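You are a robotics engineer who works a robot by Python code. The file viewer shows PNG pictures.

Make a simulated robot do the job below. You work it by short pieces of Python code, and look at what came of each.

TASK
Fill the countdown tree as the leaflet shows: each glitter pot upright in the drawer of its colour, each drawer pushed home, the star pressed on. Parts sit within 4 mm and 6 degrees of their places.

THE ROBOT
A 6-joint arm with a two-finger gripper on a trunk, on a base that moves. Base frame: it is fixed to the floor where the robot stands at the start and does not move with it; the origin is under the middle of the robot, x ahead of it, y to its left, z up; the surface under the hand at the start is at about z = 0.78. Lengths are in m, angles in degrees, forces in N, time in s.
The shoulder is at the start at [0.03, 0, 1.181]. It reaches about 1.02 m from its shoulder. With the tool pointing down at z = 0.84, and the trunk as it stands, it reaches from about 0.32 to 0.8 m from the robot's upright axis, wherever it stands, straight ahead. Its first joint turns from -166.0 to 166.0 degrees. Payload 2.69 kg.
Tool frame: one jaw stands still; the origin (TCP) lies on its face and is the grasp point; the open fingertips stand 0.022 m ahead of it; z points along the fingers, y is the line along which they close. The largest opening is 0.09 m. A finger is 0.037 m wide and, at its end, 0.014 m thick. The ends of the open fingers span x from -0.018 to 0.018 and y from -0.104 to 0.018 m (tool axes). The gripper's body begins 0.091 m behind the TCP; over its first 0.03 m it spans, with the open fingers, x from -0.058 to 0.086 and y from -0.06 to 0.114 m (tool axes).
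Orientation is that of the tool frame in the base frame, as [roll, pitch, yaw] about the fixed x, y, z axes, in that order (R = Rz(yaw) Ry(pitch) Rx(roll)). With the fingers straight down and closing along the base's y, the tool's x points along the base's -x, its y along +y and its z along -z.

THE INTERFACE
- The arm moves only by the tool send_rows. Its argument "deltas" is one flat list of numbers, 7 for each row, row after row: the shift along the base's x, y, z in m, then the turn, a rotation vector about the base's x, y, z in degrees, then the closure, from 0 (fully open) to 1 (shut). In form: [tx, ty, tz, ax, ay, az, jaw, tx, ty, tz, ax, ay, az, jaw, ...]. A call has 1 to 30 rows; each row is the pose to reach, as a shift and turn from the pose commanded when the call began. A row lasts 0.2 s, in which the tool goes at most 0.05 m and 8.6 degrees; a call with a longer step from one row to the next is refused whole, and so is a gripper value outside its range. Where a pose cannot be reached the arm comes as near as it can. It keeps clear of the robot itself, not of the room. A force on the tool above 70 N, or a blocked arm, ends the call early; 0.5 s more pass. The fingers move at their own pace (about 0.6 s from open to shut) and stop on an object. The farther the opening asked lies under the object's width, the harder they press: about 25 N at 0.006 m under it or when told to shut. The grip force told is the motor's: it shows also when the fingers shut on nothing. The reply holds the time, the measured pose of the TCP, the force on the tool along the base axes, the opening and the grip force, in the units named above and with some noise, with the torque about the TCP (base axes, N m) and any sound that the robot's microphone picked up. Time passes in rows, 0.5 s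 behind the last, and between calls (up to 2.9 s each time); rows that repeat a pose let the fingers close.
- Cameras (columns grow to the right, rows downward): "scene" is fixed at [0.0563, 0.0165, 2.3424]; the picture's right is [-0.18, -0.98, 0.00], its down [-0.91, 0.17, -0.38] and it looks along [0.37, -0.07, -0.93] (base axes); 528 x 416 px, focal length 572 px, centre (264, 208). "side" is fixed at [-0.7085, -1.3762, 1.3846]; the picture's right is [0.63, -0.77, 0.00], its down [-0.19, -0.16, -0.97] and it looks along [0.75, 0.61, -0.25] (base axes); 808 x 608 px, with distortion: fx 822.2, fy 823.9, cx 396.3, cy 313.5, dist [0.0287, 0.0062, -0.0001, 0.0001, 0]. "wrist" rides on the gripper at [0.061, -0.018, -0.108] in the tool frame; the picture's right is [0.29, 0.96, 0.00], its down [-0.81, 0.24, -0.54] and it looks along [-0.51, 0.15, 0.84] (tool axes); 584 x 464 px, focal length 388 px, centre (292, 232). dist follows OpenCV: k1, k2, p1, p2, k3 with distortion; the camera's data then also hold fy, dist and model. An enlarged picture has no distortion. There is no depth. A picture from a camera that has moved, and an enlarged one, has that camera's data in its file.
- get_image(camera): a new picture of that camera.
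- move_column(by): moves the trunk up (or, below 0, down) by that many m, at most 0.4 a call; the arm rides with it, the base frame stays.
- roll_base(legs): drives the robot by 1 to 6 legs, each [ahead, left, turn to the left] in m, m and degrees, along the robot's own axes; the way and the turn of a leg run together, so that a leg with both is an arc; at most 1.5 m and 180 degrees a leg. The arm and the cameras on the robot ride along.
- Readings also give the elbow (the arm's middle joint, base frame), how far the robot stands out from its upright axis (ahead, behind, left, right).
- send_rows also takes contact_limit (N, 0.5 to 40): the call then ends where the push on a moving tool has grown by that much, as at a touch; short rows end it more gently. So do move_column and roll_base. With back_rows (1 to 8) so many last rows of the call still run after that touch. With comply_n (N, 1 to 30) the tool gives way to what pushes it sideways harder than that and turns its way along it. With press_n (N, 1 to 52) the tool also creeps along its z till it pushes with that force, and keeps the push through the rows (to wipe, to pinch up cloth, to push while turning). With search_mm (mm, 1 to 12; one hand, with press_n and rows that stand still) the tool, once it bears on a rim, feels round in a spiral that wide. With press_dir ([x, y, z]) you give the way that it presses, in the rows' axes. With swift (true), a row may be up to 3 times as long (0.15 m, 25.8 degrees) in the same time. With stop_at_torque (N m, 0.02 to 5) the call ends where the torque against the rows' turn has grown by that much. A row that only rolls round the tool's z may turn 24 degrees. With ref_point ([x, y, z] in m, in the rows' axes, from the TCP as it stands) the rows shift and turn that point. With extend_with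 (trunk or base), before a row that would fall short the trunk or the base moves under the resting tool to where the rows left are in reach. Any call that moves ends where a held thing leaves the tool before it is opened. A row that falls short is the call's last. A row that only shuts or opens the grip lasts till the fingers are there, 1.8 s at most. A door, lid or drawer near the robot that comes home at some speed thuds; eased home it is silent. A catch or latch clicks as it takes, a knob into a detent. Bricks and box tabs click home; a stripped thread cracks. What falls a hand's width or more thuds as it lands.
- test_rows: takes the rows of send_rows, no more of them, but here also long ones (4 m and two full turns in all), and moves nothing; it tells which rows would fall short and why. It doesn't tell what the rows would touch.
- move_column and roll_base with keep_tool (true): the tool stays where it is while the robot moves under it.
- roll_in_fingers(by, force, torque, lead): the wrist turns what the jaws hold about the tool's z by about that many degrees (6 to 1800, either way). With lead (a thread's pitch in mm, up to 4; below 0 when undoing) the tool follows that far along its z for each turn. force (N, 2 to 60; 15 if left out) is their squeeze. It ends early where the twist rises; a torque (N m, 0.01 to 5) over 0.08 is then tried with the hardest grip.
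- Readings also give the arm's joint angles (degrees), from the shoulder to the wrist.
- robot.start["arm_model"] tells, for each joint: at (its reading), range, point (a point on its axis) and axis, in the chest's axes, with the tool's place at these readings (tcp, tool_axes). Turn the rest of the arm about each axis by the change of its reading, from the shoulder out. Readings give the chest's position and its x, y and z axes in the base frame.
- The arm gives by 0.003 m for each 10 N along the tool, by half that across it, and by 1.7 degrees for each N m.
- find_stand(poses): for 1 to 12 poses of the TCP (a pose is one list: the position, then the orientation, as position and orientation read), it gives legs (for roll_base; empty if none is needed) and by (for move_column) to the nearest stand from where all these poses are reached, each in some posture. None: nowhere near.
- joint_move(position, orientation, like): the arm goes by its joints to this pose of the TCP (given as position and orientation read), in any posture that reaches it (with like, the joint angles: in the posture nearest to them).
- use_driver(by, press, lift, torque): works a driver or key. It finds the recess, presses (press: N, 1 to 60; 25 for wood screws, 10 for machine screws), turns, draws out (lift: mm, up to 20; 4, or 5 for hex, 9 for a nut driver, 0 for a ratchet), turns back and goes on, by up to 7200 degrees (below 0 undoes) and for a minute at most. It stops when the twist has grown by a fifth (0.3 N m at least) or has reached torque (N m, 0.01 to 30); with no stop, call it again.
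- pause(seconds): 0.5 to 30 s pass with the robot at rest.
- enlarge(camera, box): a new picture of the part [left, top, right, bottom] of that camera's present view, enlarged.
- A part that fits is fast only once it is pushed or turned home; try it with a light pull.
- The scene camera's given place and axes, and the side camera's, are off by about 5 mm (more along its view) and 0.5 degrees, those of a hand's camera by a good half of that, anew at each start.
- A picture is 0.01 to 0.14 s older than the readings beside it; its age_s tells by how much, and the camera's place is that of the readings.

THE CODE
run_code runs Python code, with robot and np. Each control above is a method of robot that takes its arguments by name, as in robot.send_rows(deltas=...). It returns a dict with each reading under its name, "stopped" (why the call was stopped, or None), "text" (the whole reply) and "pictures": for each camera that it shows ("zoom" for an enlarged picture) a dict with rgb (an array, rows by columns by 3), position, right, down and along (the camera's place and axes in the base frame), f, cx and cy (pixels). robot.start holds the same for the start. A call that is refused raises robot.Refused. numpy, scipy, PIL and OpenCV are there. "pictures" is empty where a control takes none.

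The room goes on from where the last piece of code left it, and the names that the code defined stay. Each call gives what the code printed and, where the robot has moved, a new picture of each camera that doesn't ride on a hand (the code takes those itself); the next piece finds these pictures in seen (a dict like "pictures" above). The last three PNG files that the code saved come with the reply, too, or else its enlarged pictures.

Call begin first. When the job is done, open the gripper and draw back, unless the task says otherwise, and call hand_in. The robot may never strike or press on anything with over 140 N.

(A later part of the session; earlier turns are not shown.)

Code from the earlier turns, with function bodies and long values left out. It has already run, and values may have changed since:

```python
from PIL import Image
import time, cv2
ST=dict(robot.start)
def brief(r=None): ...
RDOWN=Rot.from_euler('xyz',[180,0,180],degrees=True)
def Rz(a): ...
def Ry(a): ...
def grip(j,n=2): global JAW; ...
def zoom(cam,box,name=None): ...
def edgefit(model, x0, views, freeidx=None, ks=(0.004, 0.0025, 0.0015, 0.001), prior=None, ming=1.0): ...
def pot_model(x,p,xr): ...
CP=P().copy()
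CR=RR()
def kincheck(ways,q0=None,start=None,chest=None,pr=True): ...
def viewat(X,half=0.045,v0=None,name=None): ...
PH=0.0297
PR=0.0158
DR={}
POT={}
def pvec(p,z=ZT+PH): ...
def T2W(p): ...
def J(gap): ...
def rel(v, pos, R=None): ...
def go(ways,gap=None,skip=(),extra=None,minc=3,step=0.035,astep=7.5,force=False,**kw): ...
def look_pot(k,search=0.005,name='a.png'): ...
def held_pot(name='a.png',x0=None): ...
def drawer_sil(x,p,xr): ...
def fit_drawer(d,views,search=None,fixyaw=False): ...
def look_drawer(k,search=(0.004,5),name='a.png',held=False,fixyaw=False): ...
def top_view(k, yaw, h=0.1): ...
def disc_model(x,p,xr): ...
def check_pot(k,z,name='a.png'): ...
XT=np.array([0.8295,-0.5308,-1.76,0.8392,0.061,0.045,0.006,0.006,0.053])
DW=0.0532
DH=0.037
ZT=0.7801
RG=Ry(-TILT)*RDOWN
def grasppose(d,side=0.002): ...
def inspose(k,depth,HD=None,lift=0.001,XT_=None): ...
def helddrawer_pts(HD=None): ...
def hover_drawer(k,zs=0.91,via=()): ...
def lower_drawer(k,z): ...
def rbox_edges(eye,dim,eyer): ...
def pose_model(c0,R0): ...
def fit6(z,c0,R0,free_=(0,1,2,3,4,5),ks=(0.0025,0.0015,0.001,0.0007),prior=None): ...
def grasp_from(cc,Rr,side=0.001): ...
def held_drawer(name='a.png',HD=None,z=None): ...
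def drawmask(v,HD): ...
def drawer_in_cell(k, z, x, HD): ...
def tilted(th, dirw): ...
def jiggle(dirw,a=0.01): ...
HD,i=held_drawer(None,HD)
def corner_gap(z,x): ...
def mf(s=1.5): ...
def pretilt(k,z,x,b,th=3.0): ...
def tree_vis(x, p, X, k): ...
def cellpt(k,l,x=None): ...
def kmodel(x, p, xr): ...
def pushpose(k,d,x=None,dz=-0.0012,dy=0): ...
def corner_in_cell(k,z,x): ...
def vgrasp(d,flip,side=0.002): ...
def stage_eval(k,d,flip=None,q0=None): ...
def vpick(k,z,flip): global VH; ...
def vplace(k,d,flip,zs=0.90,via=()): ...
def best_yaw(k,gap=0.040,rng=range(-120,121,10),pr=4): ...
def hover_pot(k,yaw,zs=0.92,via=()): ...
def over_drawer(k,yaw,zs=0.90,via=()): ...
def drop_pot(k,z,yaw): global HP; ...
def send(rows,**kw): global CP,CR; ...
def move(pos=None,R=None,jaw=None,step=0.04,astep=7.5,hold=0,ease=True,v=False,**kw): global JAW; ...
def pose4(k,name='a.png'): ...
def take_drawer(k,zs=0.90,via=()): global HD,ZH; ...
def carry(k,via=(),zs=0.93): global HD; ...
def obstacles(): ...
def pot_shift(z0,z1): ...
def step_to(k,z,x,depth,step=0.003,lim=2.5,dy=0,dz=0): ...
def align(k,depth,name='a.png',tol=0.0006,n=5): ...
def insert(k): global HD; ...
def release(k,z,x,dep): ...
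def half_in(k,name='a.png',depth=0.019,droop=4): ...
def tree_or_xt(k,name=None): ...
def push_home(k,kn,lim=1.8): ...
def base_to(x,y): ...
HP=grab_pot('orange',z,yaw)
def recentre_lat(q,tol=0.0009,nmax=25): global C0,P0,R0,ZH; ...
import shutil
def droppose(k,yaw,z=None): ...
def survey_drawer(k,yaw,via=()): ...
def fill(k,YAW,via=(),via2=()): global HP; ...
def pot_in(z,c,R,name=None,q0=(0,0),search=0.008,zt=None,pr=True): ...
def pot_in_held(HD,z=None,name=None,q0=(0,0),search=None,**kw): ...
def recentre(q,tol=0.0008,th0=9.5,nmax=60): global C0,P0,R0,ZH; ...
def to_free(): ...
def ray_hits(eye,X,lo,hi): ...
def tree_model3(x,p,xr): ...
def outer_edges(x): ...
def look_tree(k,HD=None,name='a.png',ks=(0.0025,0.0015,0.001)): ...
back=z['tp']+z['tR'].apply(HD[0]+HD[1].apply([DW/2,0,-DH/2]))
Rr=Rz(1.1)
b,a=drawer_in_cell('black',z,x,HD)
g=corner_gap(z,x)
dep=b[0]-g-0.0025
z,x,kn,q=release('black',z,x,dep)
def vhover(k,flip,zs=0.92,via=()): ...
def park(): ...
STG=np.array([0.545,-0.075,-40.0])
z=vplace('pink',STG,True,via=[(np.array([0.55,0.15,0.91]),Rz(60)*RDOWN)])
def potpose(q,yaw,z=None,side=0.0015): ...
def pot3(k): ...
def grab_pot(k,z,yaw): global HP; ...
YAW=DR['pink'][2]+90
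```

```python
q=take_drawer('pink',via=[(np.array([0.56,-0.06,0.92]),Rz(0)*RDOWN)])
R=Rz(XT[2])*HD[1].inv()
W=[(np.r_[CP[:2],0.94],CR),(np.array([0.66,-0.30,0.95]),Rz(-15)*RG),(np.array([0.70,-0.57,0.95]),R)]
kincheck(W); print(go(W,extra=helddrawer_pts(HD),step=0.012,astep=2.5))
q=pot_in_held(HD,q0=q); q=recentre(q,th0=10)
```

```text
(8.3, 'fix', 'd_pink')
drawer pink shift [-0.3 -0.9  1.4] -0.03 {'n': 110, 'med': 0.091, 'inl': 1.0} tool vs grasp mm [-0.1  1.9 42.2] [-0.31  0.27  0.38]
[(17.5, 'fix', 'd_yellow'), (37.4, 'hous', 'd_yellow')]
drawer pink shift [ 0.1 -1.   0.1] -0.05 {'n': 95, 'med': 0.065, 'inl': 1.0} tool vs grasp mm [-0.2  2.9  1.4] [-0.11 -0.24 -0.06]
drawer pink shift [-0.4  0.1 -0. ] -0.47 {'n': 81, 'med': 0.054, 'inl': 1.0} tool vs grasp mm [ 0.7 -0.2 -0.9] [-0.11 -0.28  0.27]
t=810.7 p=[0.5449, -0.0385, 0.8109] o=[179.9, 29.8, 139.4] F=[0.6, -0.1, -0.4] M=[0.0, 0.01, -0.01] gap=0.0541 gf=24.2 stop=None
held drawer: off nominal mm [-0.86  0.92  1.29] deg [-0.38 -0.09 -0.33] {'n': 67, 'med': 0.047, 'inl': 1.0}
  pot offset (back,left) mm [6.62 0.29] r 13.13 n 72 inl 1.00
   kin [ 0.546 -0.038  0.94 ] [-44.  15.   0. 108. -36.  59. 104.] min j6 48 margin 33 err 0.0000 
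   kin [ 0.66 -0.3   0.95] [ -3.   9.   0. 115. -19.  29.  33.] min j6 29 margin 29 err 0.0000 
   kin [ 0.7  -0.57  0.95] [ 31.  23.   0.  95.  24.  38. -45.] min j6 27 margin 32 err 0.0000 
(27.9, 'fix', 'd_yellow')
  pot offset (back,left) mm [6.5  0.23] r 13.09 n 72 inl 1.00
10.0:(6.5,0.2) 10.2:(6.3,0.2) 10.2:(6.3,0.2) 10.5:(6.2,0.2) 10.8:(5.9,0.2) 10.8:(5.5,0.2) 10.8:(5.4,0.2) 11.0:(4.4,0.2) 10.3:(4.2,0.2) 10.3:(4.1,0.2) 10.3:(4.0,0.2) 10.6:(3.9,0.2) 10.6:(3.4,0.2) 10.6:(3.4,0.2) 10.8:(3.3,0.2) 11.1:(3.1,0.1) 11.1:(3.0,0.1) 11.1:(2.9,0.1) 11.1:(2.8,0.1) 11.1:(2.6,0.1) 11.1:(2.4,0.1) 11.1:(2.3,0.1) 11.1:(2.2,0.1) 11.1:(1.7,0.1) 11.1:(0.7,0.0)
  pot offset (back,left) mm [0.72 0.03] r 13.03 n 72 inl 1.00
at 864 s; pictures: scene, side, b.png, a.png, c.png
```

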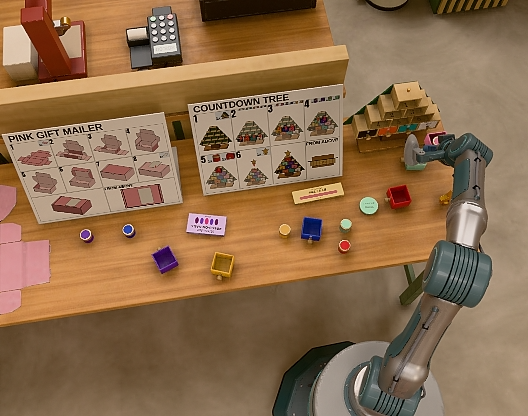

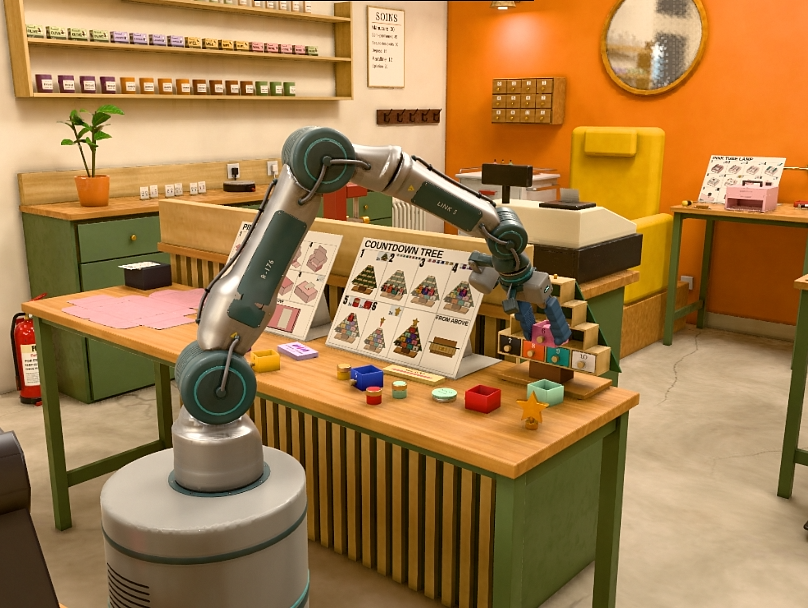

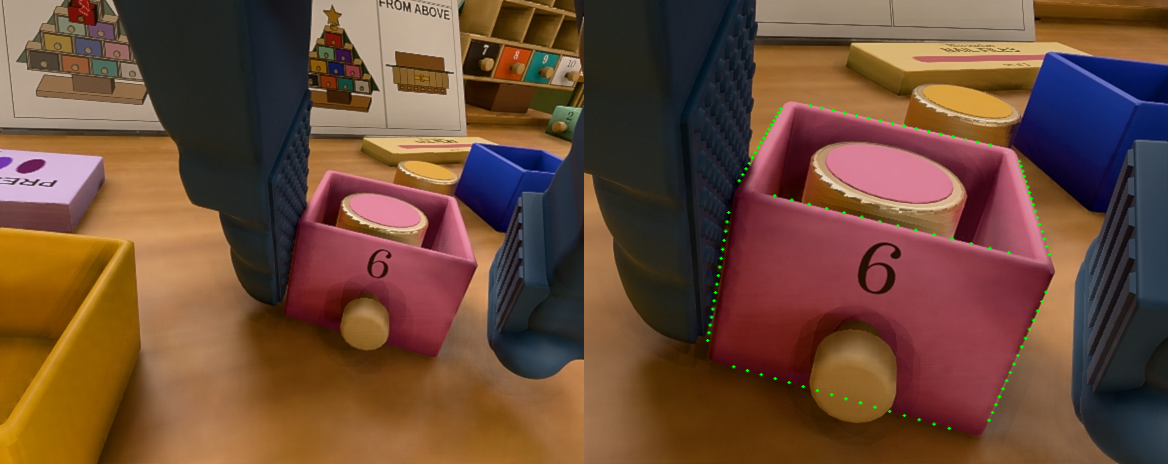

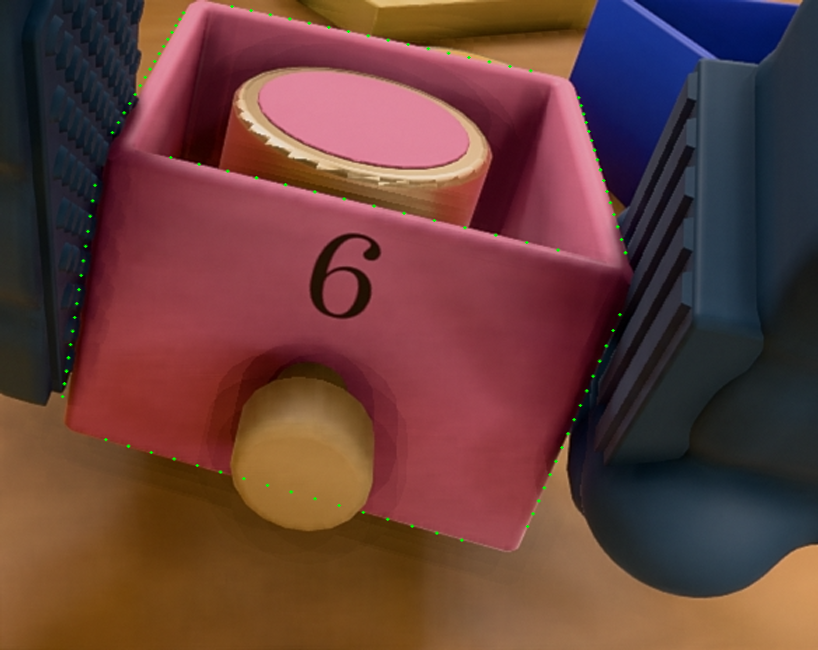

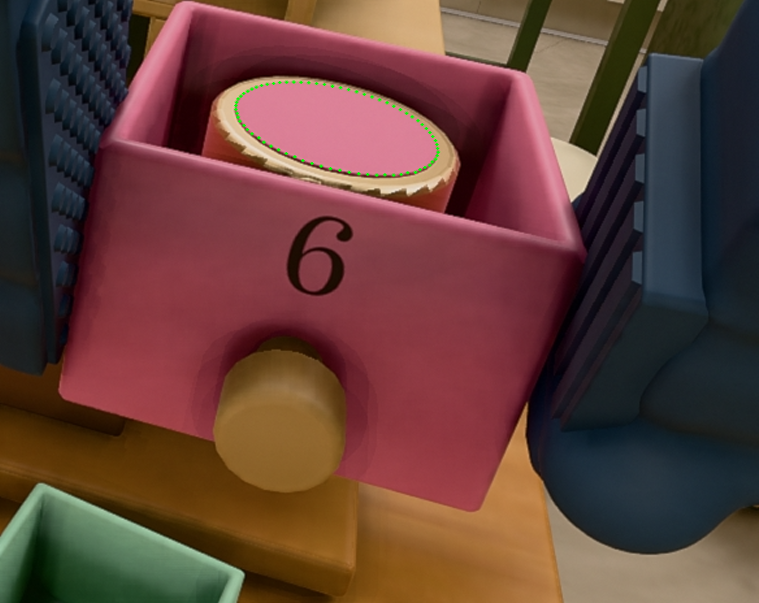

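```python
def put_in(k):
    global z,x,kn,q
    q=carry(k)
    assert np.linalg.norm(q)<0.0018
    z,x,dep=insert(k)
    z,x,kn,q=release(k,z,x,dep); shutil.copy('a.png','c.png')
    assert np.linalg.norm(q)<0.0025
    push_home(k,kn)
put_in('pink')
```

```text
kin [ 0.7   -0.57   0.936] [ 31.  23.   0.  97.  24.  36. -45.] min j6 36 margin 50 err 0.0000 
   kin [ 0.728 -0.563  0.936] [ 29.  26.   0.  92.  22.  37. -42.] min j6 37 margin 53 err 0.0000 
(50.0, 'held', 'tree1')
  pot offset (back,left) mm [0.73 0.03] r 13.02 n 72 inl 1.00
(6.0, 'held', 'tree1')
  pot shift since the grasp mm [0. 0.] score 0.95
tree vs XT mm [-0.1 -1.1  0.1] yaw 0.13 {'n': 165, 'med': 0.112, 'inl': 0.99} tp-CP [-0.9 -2.  -0.2]
  back face in cell mm [-6.87 -0.93  0.78] deg [ 0.15 -0.23 -0.19]
tree vs XT mm [-0.9 -0.2  0.7] yaw 0.16 {'n': 165, 'med': 0.087, 'inl': 0.99} tp-CP [-1.8 -1.5 -0.3]
  back face in cell mm [-4.17 -0.11  0.31] deg [ 0.1  -0.2  -0.23]
tree vs XT mm [ 0.1  0.8 -0.6] yaw 0.15 {'n': 149, 'med': 0.115, 'inl': 1.0} tp-CP [-1.6 -0.5 -1.1]
  back face in cell mm [-4.79  0.36  1.51] deg [ 0.17 -0.22 -0.22]
tree vs XT mm [1.1 1.  0.6] yaw -0.17 {'n': 135, 'med': 0.119, 'inl': 0.92} tp-CP [-1.6  0.3  0.5]
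  back face in cell mm [7.23 0.81 1.4 ] deg [ 0.18 -0.23  0.05]
  mean force [0.06, -0.1, -0.55]
  finger corner to face mm -15.8
  final depth 20.5 [(2.5, 'fix', 'tree1'), (9.1, 'mov', 'tree1'), (10.7, 'fix', 'tree2')]
tree vs XT mm [2.2 0.1 0.8] yaw 0.25 {'n': 143, 'med': 0.151, 'inl': 1.0} tp-CP [ 0.5 -0.8  0.6]
  back face in cell mm [21.2  -0.01  0.86] deg [ 0.31 -0.27 -0.38]
  finger corner to face mm -1.6
  mean force [0.06, 0.16, -0.59]
(37.2, 'fix', 'tk12')
tree vs XT mm [ 2.1  0.5 -0.3] yaw -0.31 {'n': 220, 'med': 0.168, 'inl': 0.94} tp-CP [-0.7 -0.8  0.5]
  half in: knob face mm [-48.7  -1.4  -0.7] deg [-0.  -3.3  1.1] {'n': 81, 'med': 0.047, 'inl': 0.98}
  pot offset mm [0.8 0.2] {'n': 55, 'med': 0.048, 'inl': 1.0}
(43.4, 'fix', 'tk12')
tree vs XT mm [0.1 0.6 0.6] yaw 0.06 {'n': 105, 'med': 0.129, 'inl': 1.0} tp-CP [-0.8 -0.4  0.7]
  corner vs knob axis mm [-59.7  -0.8  -0.8]
STOP: stopped in row 10: the force on the tool changed by as much 
Traceback (most recent call last):
  File "code84", line 9, in <module>
    put_in('pink')
    ~~~~~~^^^^^^^^
  File "code84", line 8, in put_in
    push_home(k,kn)
    ~~~~~~~~~^^^^^^
  File "code67", line 10, in push_home
    if ST['stopped']: raise RuntimeError('stopped early')
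                      ^^^^^^^^^^^^^^^^^^^^^^^^^^^^^^^^^^^
RuntimeError: stopped early
at 898 s; pictures: scene, side, b.png, a.png, c.png
```

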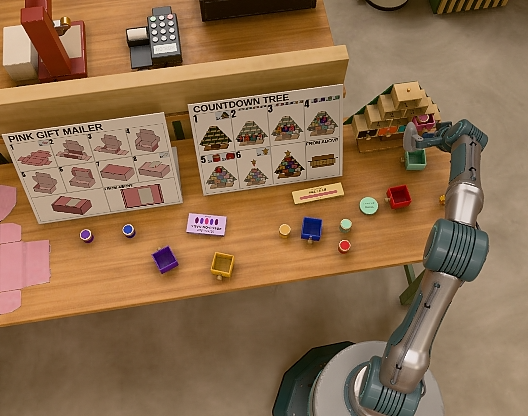

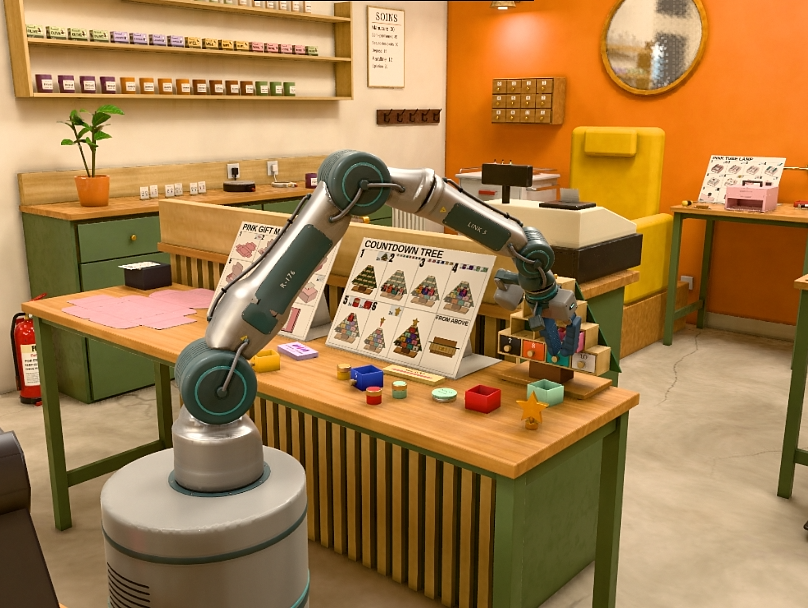

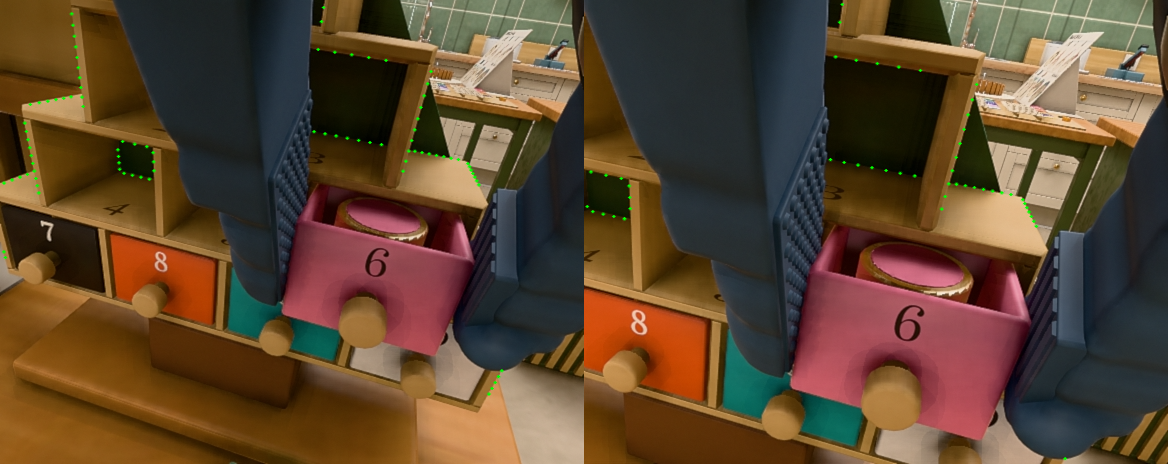

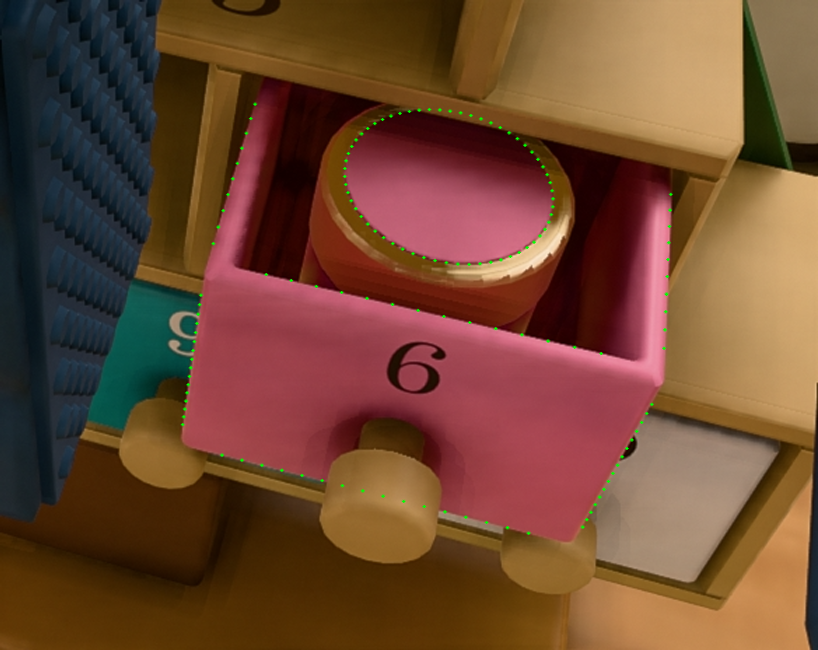

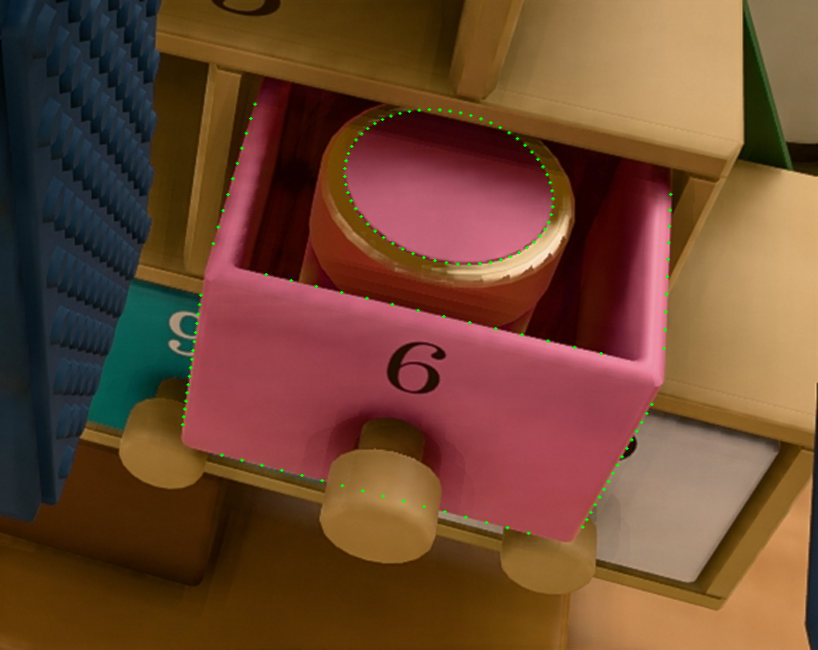

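```python
print(brief()); mf(2)
z,x=tree_or_xt('pink','b.png'); corner_in_cell('pink',z,x)
zoom('side',[535,305,615,367],'c.png');
```

```text
t=897.7 p=[0.7553, -0.5959, 0.9076] o=[179.8, 30.0, 178.5] F=[0.1, 0.5, -0.4] M=[0.01, 0.02, -0.02] gap=0.0134 gf=0.1 stop=stopped in row 10: the force on the tool changed by as much as was asked; the commanded pose now lies on the row's line, as far along as the tool got
  mean force [0.02, -0.09, -0.13]
tree vs XT mm [ 0.2 -1.3 -0.1] yaw 0.06 {'n': 102, 'med': 0.127, 'inl': 1.0} tp-CP [-0.6 -2.1  0.2]
  corner vs knob axis mm [-44.3  -1.4  -0.6]
at 900 s; pictures: scene, side, b.png, c.png
```

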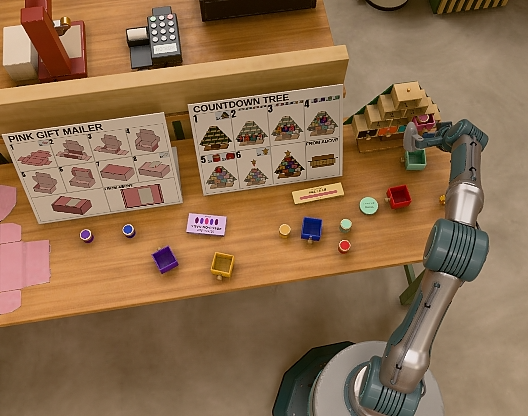

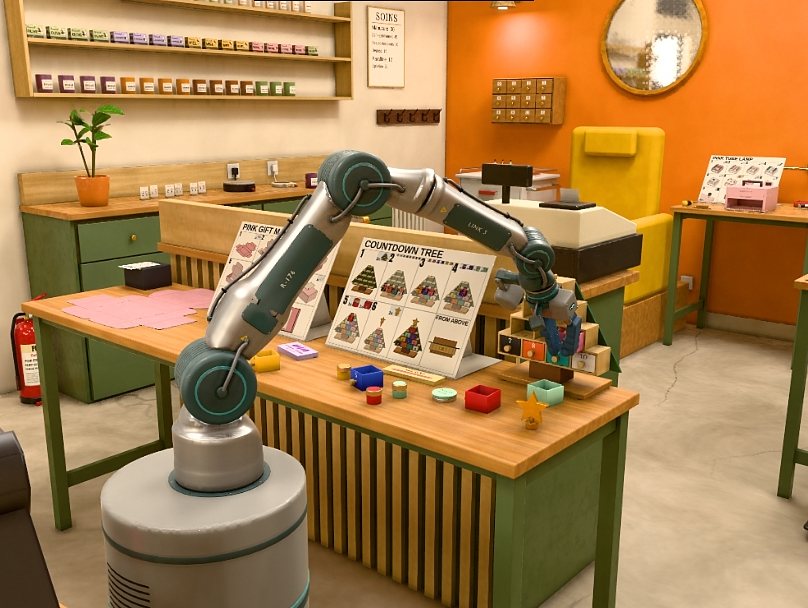

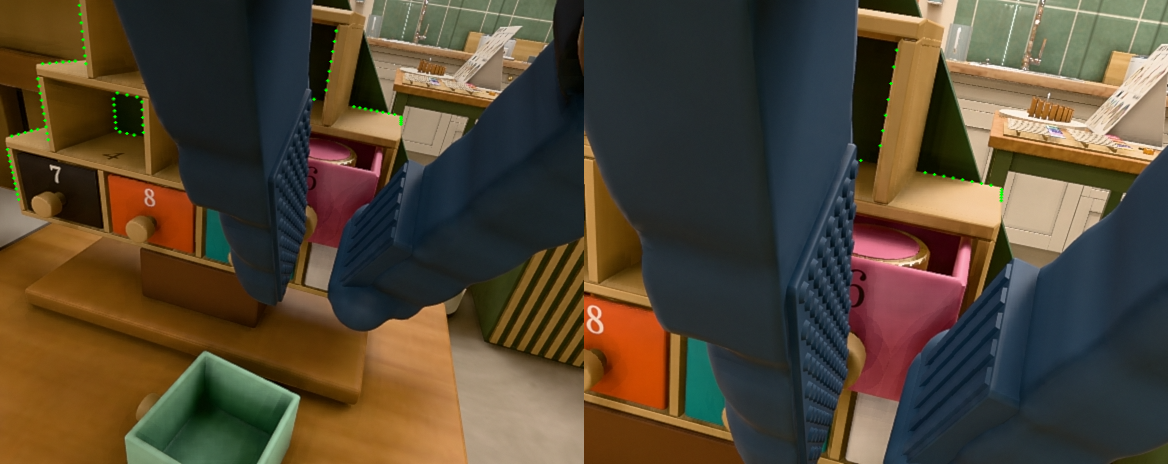

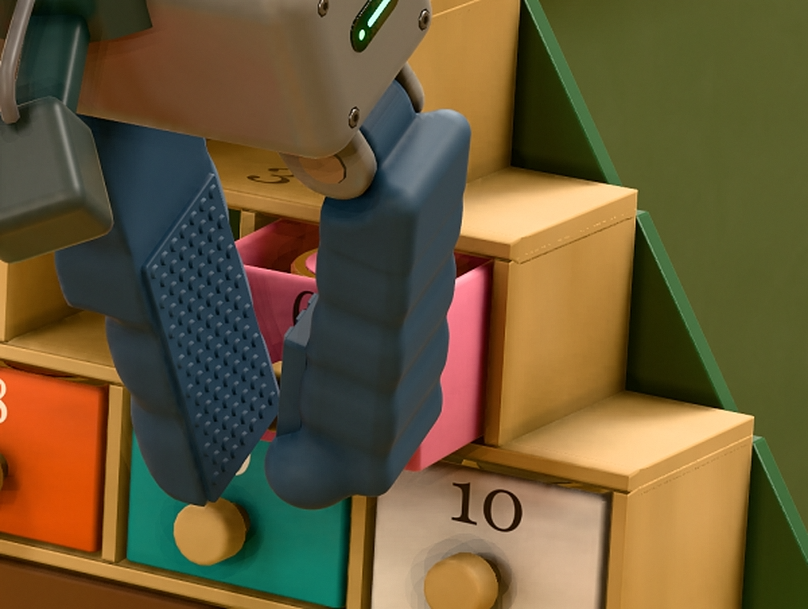

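```python
def finish_push(k,lim=1.8):
    Rt=Rz(XT[2]); z,x=tree_or_xt(k); corner_in_cell(k,z,x)
    move(rel(z,pushpose(k,-0.018,x,dz=0.0008)[0]),step=0.003,contact_limit=2.5)
    if ST['stopped']: raise RuntimeError('stopped early')
    z,x=tree_or_xt(k); c_=corner_in_cell(k,z,x)
    r=move(CP+Rt.apply([-0.0085-c_[0],0,0]),step=0.0004,ease=False,contact_limit=lim,v=True); hit=bool(r['stopped'])
    z,x=tree_or_xt(k); corner_in_cell(k,z,x); mf()
    move(CP+Rt.apply([-0.015,0,0]),step=0.004); grip(J(0.07))
    go([(cellpt(k,[-0.075,0.03,0.05]),Rt*Ry(-12)*RDOWN)],step=0.012,astep=4)
    z,x=tree_or_xt(k); zz=viewat(cellpt(k,[0,-0.01,-0.005]),0.045); Image.fromarray(cv2.resize(zz['rgb'],None,fx=1.4,fy=1.4)[::-1,::-1]).save('a.png')
    print('felt the back:',hit)
def push_home(k,kn,lim=1.8):
    Rt=Rz(XT[2]); d0=kn[0]-0.004; p,R=pushpose(k,d0,dz=-0.004)
    print(go([(p+Rt.apply([-0.012,0,0.04]),R),(p+Rt.apply([-0.008,0,0]),R)],gap=0.014,step=0.012,astep=4))
    z,x=tree_or_xt(k); corner_in_cell(k,z,x)
    move(rel(z,pushpose(k,d0,x,dz=-0.004)[0]),step=0.003,contact_limit=2.5)
    move(CP+Rt.apply([0.020,0,0.0055]),step=0.002,contact_limit=2.5)
    if ST['stopped']: raise RuntimeError('stopped early')
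    finish_push(k,lim)
Rt=Rz(XT[2]); move(CP+Rt.apply([0.011,0.001,0.003]),step=0.0015,contact_limit=2.5,v=True)
if not ST['stopped']: finish_push('pink')
```

```text
t=903.5 p=[0.7681, -0.5947, 0.9135] o=[179.9, 30.0, 178.5] F=[-0.9, -0.3, 0.5] M=[0.02, -0.02, 0.03] gap=0.0134 gf=0.0 stop=None
tree vs XT mm [0.4 0.1 1.8] yaw 0.06 {'n': 84, 'med': 0.061, 'inl': 1.0} tp-CP [ 0.2 -0.   2.3]
  corner vs knob axis mm [-32.8   0.3   2.7]
tree vs XT mm [-1.2  0.3  0.2] yaw -0.34 {'n': 79, 'med': 0.084, 'inl': 0.94} tp-CP [-1.1  1.4  0.7]
  corner vs knob axis mm [-17.4   1.3   0.7]
STOP: stopped in row 15: the force on the tool changed by as much 
t=909.9 p=[0.787, -0.5947, 0.9105] o=[179.8, 30.0, 178.5] F=[-1.9, 0.1, 0.4] M=[0.01, -0.02, -0.01] gap=0.0134 gf=0.0 stop=stopped in row 15: the force on the tool changed by as much as was asked; the commanded pose now lies on the row's line, as far along as the tool got
tree vs XT mm [-0.6 -1.   0.4] yaw -0.35 {'n': 81, 'med': 0.088, 'inl': 0.96} tp-CP [ 0.1  0.  -0. ]
  corner vs knob axis mm [-12.6   0.7   0.1]
  mean force [-1.16, 0.35, 0.45]
tree vs XT mm [ 1.3 -0.5 -0.1] yaw -0.39 {'n': 229, 'med': 0.132, 'inl': 0.95} tp-CP [ 1.4 -0.2  1. ]
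felt the back: True
at 917 s; pictures: scene, side, a.png
```

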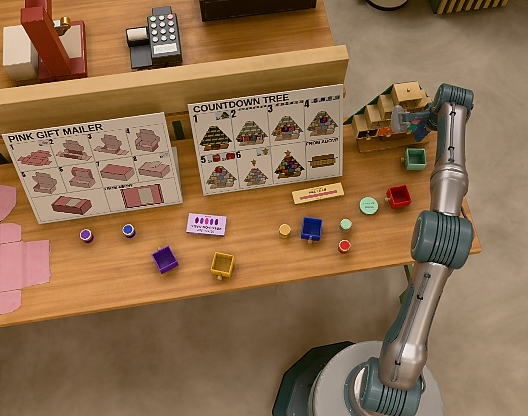

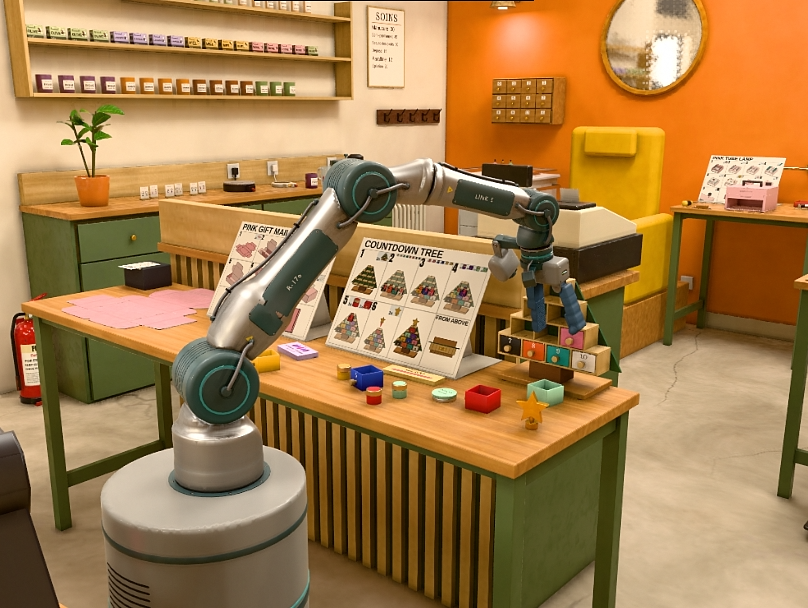

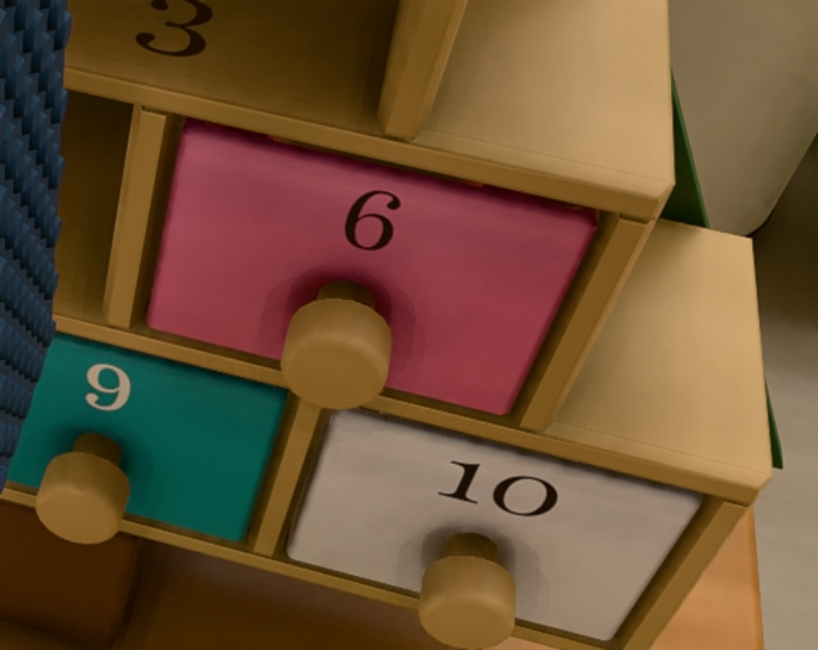

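```python
REL=0.036
def drop_pot(k,z,yaw):
    global HP
    HP=held_pot(None,HP)
    if abs(HP[2]-0.002)>0.0025 or np.abs(HP[3:]).max()>3: raise RuntimeError('pot slipped')
    for it in range(3):
        p,R=droppose(k,yaw)
        move(rel(z,p),R,step=0.005,contact_limit=2.0)
        z=look_drawer(k,(0.002,0),held=True,fixyaw=True,name='b.png'); p,R=droppose(k,yaw)
        if np.linalg.norm((p-z['tp'])[:2])<0.0015: break
    r=grip(J(REL),3); print(brief())
    move(CP+[0,0,0.02],step=0.008); grip(J(0.07))
    go([top_view(k,yaw)],step=0.02)
    z=look_drawer(k,name='b.png'); off=check_pot(k,z); return off
go([(CP+[-0.04,0,0.02],CR)],step=0.02)
survey_drawer('blue',DR['blue'][2]); YAW=DR['blue'][2]
park(); base_to(0.08,0.0)
off=fill('blue',YAW,via2=[(np.array([0.60,0.05,0.91]),RDOWN)])
```

```text
(47.2, 'fix', 'd_blue')
drawer blue [  0.589   -0.2224 -19.2483] {'n': 64, 'med': 0.083, 'inl': 1.0} moved [-0.0001  0.0004  0.0716] tp-CP [ 0.0009 -0.0002  0.0013] in tool [ 0.0158 -0.0336  0.0765]
[0.0833, -0.0031, -0.2] t=928.5 p=[0.5678, -0.0107, 0.9815] o=[-179.7, -0.3, 178.9] F=[0.2, -0.4, 0.0] M=[0.01, -0.02, -0.02] gap=0.0702 gf=0.1 stop=None
   0 (49.2, 'fix', 'mailer')
(14.1, 'fix', 'p_blue')
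pot blue [0.678  0.2961] {'n': 82, 'med': 0.132, 'inl': 0.99} moved [ 0.0021 -0.    ] tp-CP [0.0002 0.0028 0.0015] in tool [-0.0019 -0.02    0.0375]
pot blue [0.6771 0.2941] {'n': 80, 'med': 0.188, 'inl': 0.99} moved [-0.0009 -0.0019] tp-CP [0.     0.0004 0.0002] in tool [ 0.0006 -0.0174  0.0007]
   free-height fit in tool [-0.0001 -0.0174  0.0021] {'n': 80, 'med': 0.131, 'inl': 1.0}
t=941.2 p=[0.6764, 0.313, 0.811] o=[-179.5, -0.1, 179.8] F=[-1.0, -0.5, 1.6] M=[0.02, -0.01, -0.01] gap=0.0316 gf=11.4 stop=None
held pot [-0.0009 -0.0154  0.0024  0.0797  0.4118] {'n': 70, 'med': 0.098, 'inl': 1.0}
(13.3, 'held', 'd_blue')
drawer blue [  0.5889  -0.2212 -19.2483] {'n': 51, 'med': 0.131, 'inl': 0.98} moved [-0.0001  0.0013  0.    ] tp-CP [-0.0006  0.002   0.0014] in tool [-0.0015 -0.0174  0.0468]
held pot [-0.0006 -0.0154  0.0019  0.1875  0.3169] {'n': 70, 'med': 0.072, 'inl': 1.0}
drawer blue [  0.5883  -0.2227 -19.2483] {'n': 47, 'med': 0.083, 'inl': 0.96} moved [-0.0006 -0.0016  0.    ] tp-CP [-0.0012  0.0007  0.001 ] in tool [-0.0009 -0.0172  0.023 ]
t=956.9 p=[0.5927, -0.2047, 0.8403] o=[-179.7, 0.1, 160.8] F=[-0.3, -0.2, 0.3] M=[0.0, -0.04, 0.03] gap=0.0355 gf=0.1 stop=None
drawer blue [  0.5885  -0.2217 -19.2443] {'n': 64, 'med': 0.153, 'inl': 1.0} moved [0.0001 0.001  0.004 ] tp-CP [-0.      0.0009  0.0008] in tool [ 0.0148 -0.034   0.0656]
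pot in drawer blue offset mm [0.6 5.7] {'n': 72, 'med': 0.114, 'inl': 0.96}
at 960 s; pictures: scene, side, c.png, b.png, a.png
```

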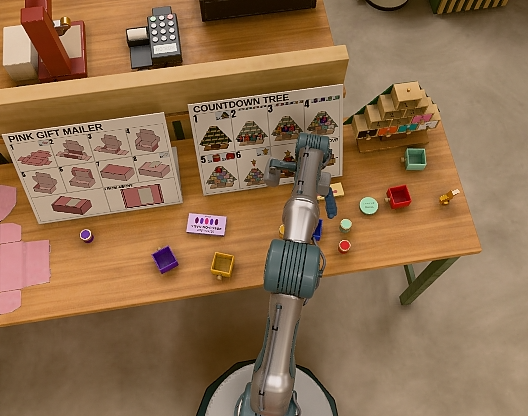

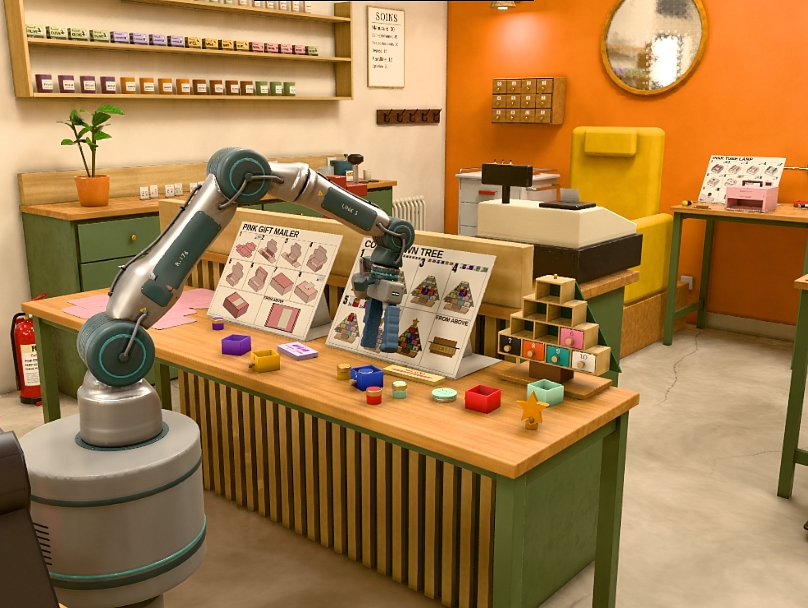

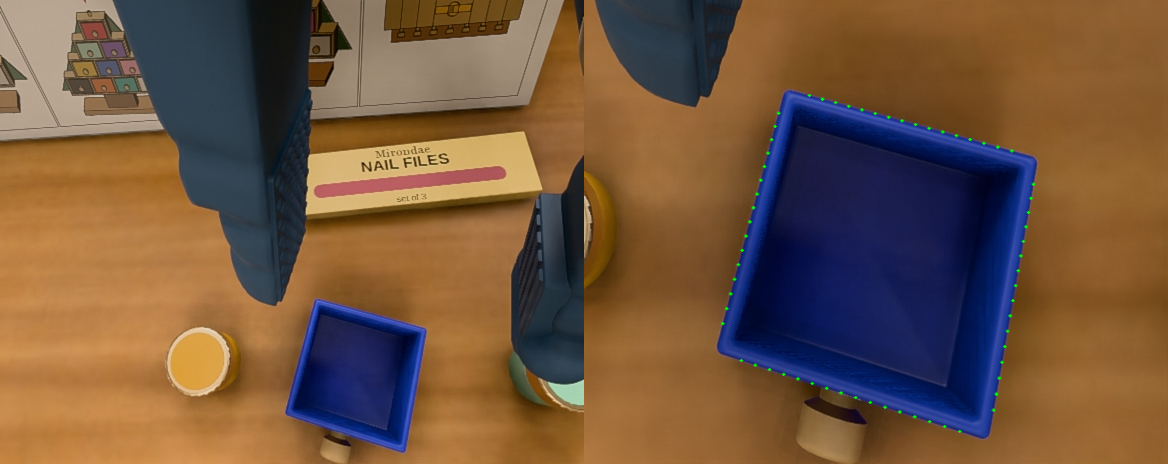

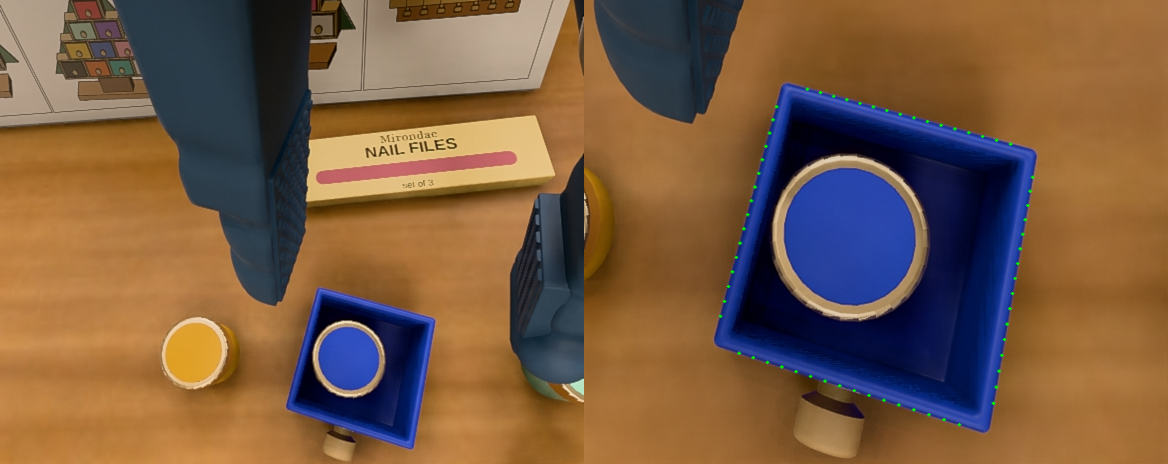

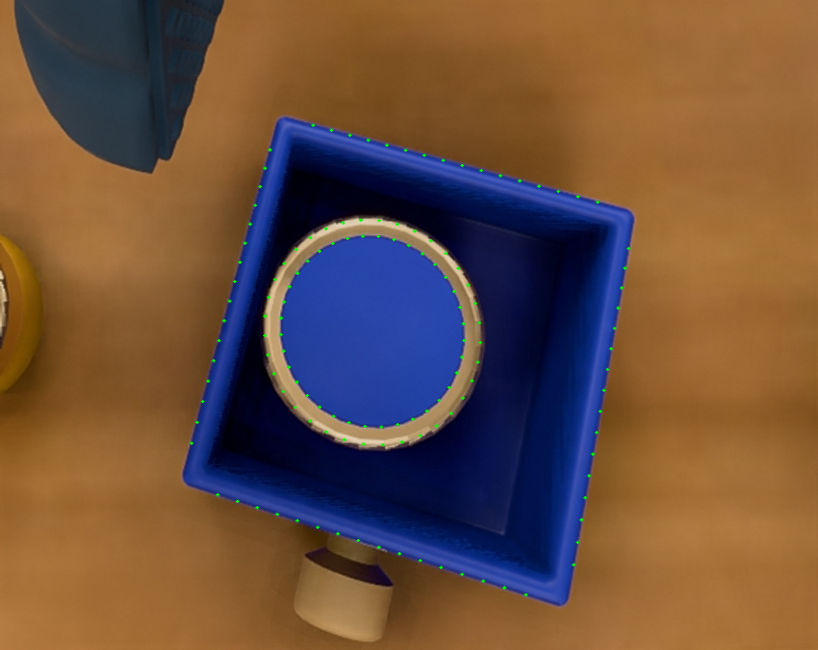

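```python
def to_free(via=()):
    R=Rz(XT[2])*HD[1].inv()
    W=[(np.r_[CP[:2],max(0.94,CP[2])],CR),*via,(np.array([0.70,-0.57,0.95]),R)]
    kincheck(W); print(go(W,extra=helddrawer_pts(HD),step=0.012,astep=2.5))
park(); base_to(0.06,-0.31)
q=take_drawer('blue'); q=pot_in_held(HD,z=ZH,q0=off)
to_free(via=[(np.array([0.66,-0.32,0.96]),Rz(-12)*RG)])
q=pot_in_held(HD,q0=q); q=recentre(q,th0=10)
```

```text
[0.0546, -0.3094, -0.7] t=966.9 p=[0.5435, -0.3112, 0.9803] o=[-179.8, 0.0, 179.6] F=[0.3, -0.1, -0.6] M=[-0.01, 0.0, 0.0] gap=0.0696 gf=0.1 stop=None
(8.3, 'fix', 'd_blue')
drawer blue shift [0.2 1.3 0.4] 0.09 {'n': 108, 'med': 0.123, 'inl': 1.0} tool vs grasp mm [ 1.2  0.7 42.4] [ 0.1  -0.   -0.12]
[(10.7, 'fix', 'p_yellow'), (23.0, 'mov', 'p_red')]
drawer blue shift [-0.3  0.1  0.4] 0.1 {'n': 99, 'med': 0.092, 'inl': 1.0} tool vs grasp mm [-0.7  3.4  1.7] [ 0.05 -0.04 -0.13]
drawer blue shift [-0.9  0.6  0.1] -0.53 {'n': 80, 'med': 0.053, 'inl': 1.0} tool vs grasp mm [ 0.8 -0.4 -1. ] [0.09 0.04 0.39]
t=979.9 p=[0.5749, -0.1897, 0.8109] o=[-179.8, 29.9, 160.8] F=[0.9, -0.6, 0.7] M=[0.03, -0.03, 0.01] gap=0.0544 gf=23.8 stop=None
held drawer: off nominal mm [-0.72  0.62  1.01] deg [ 0.11 -0.15 -0.57] {'n': 67, 'med': 0.058, 'inl': 1.0}
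  pot offset (back,left) mm [0.61 5.59] r 12.90 n 72 inl 1.00
  pot offset (back,left) mm [0.61 5.59] r 12.90 n 72 inl 1.00
   kin [ 0.575 -0.187  0.94 ] [-24.   6.   0. 120. -35.  36.  68.] min j6 25 margin 21 err 0.0000 
   kin [ 0.66 -0.32  0.96] [ -3.  11.   0. 110. -14.  30.  24.] min j6 30 margin 28 err 0.0000 
   kin [ 0.7  -0.57  0.95] [ 27.  25.   0.  92.  21.  38. -40.] min j6 29 margin 37 err 0.0000 
(14.9, 'fix', 'p_yellow')
  pot offset (back,left) mm [0.53 5.58] r 12.90 n 72 inl 1.00
10.0:(0.6,5.6) 10.2:(0.5,5.6) 10.5:(0.5,5.0) 10.5:(0.4,4.4) 10.5:(0.4,4.4) 10.8:(0.4,4.0) 10.8:(0.4,3.9) 11.0:(0.4,3.8) 11.0:(0.4,3.8) 11.0:(0.4,3.5) 11.0:(0.3,3.4) 11.0:(0.2,2.5) 11.0:(0.2,2.3) 11.0:(-0.5,-4.0) 10.0:(-0.5,-3.4) 10.0:(-0.5,-3.4) 10.2:(-0.5,-3.3) 10.5:(-0.5,-3.2) 10.5:(-0.5,-3.0) 10.5:(-0.4,-2.8) 10.5:(-0.3,-1.9) 10.5:(-0.3,-1.6) 10.5:(-0.3,-1.5) 10.8:(-0.3,-1.3) 10.8:(-0.2,-1.2) 10.8:(-0.2,-1.1) 11.0:(1.0,6.3) 10.0:(1.1,6.2) 10.2:(1.0,6.2) 10.5:(1.0,6.2) 10.8:(1.0,6.1) 11.0:(0.9,5.5) 11.0:(0.9,5.3) 11.0:(0.9,5.2) 11.0:(0.7,4.4) 11.0:(0.7,4.3) 11.0:(0.7,4.1) 11.0:(0.7,4.1) 11.0:(0.7,4.0) 11.0:(0.7,4.0) 11.0:(0.7,3.7) 11.0:(0.6,3.6) 11.0:(0.6,3.6) 11.0:(0.5,3.0) 11.0:(0.5,2.9) 11.0:(0.5,2.8) 11.0:(0.5,2.8) 11.0:(0.4,2.1) 11.0:(0.3,1.7) 11.0:(0.3,1.7) 11.0:(0.3,1.4) 11.0:(0.3,1.3) 11.0:(0.2,1.1) 11.0:(0.2,0.7)
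  pot offset (back,left) mm [0.1  0.67] r 12.90 n 72 inl 1.00
at 1067 s; pictures: scene, side, b.png, a.png, c.png
```

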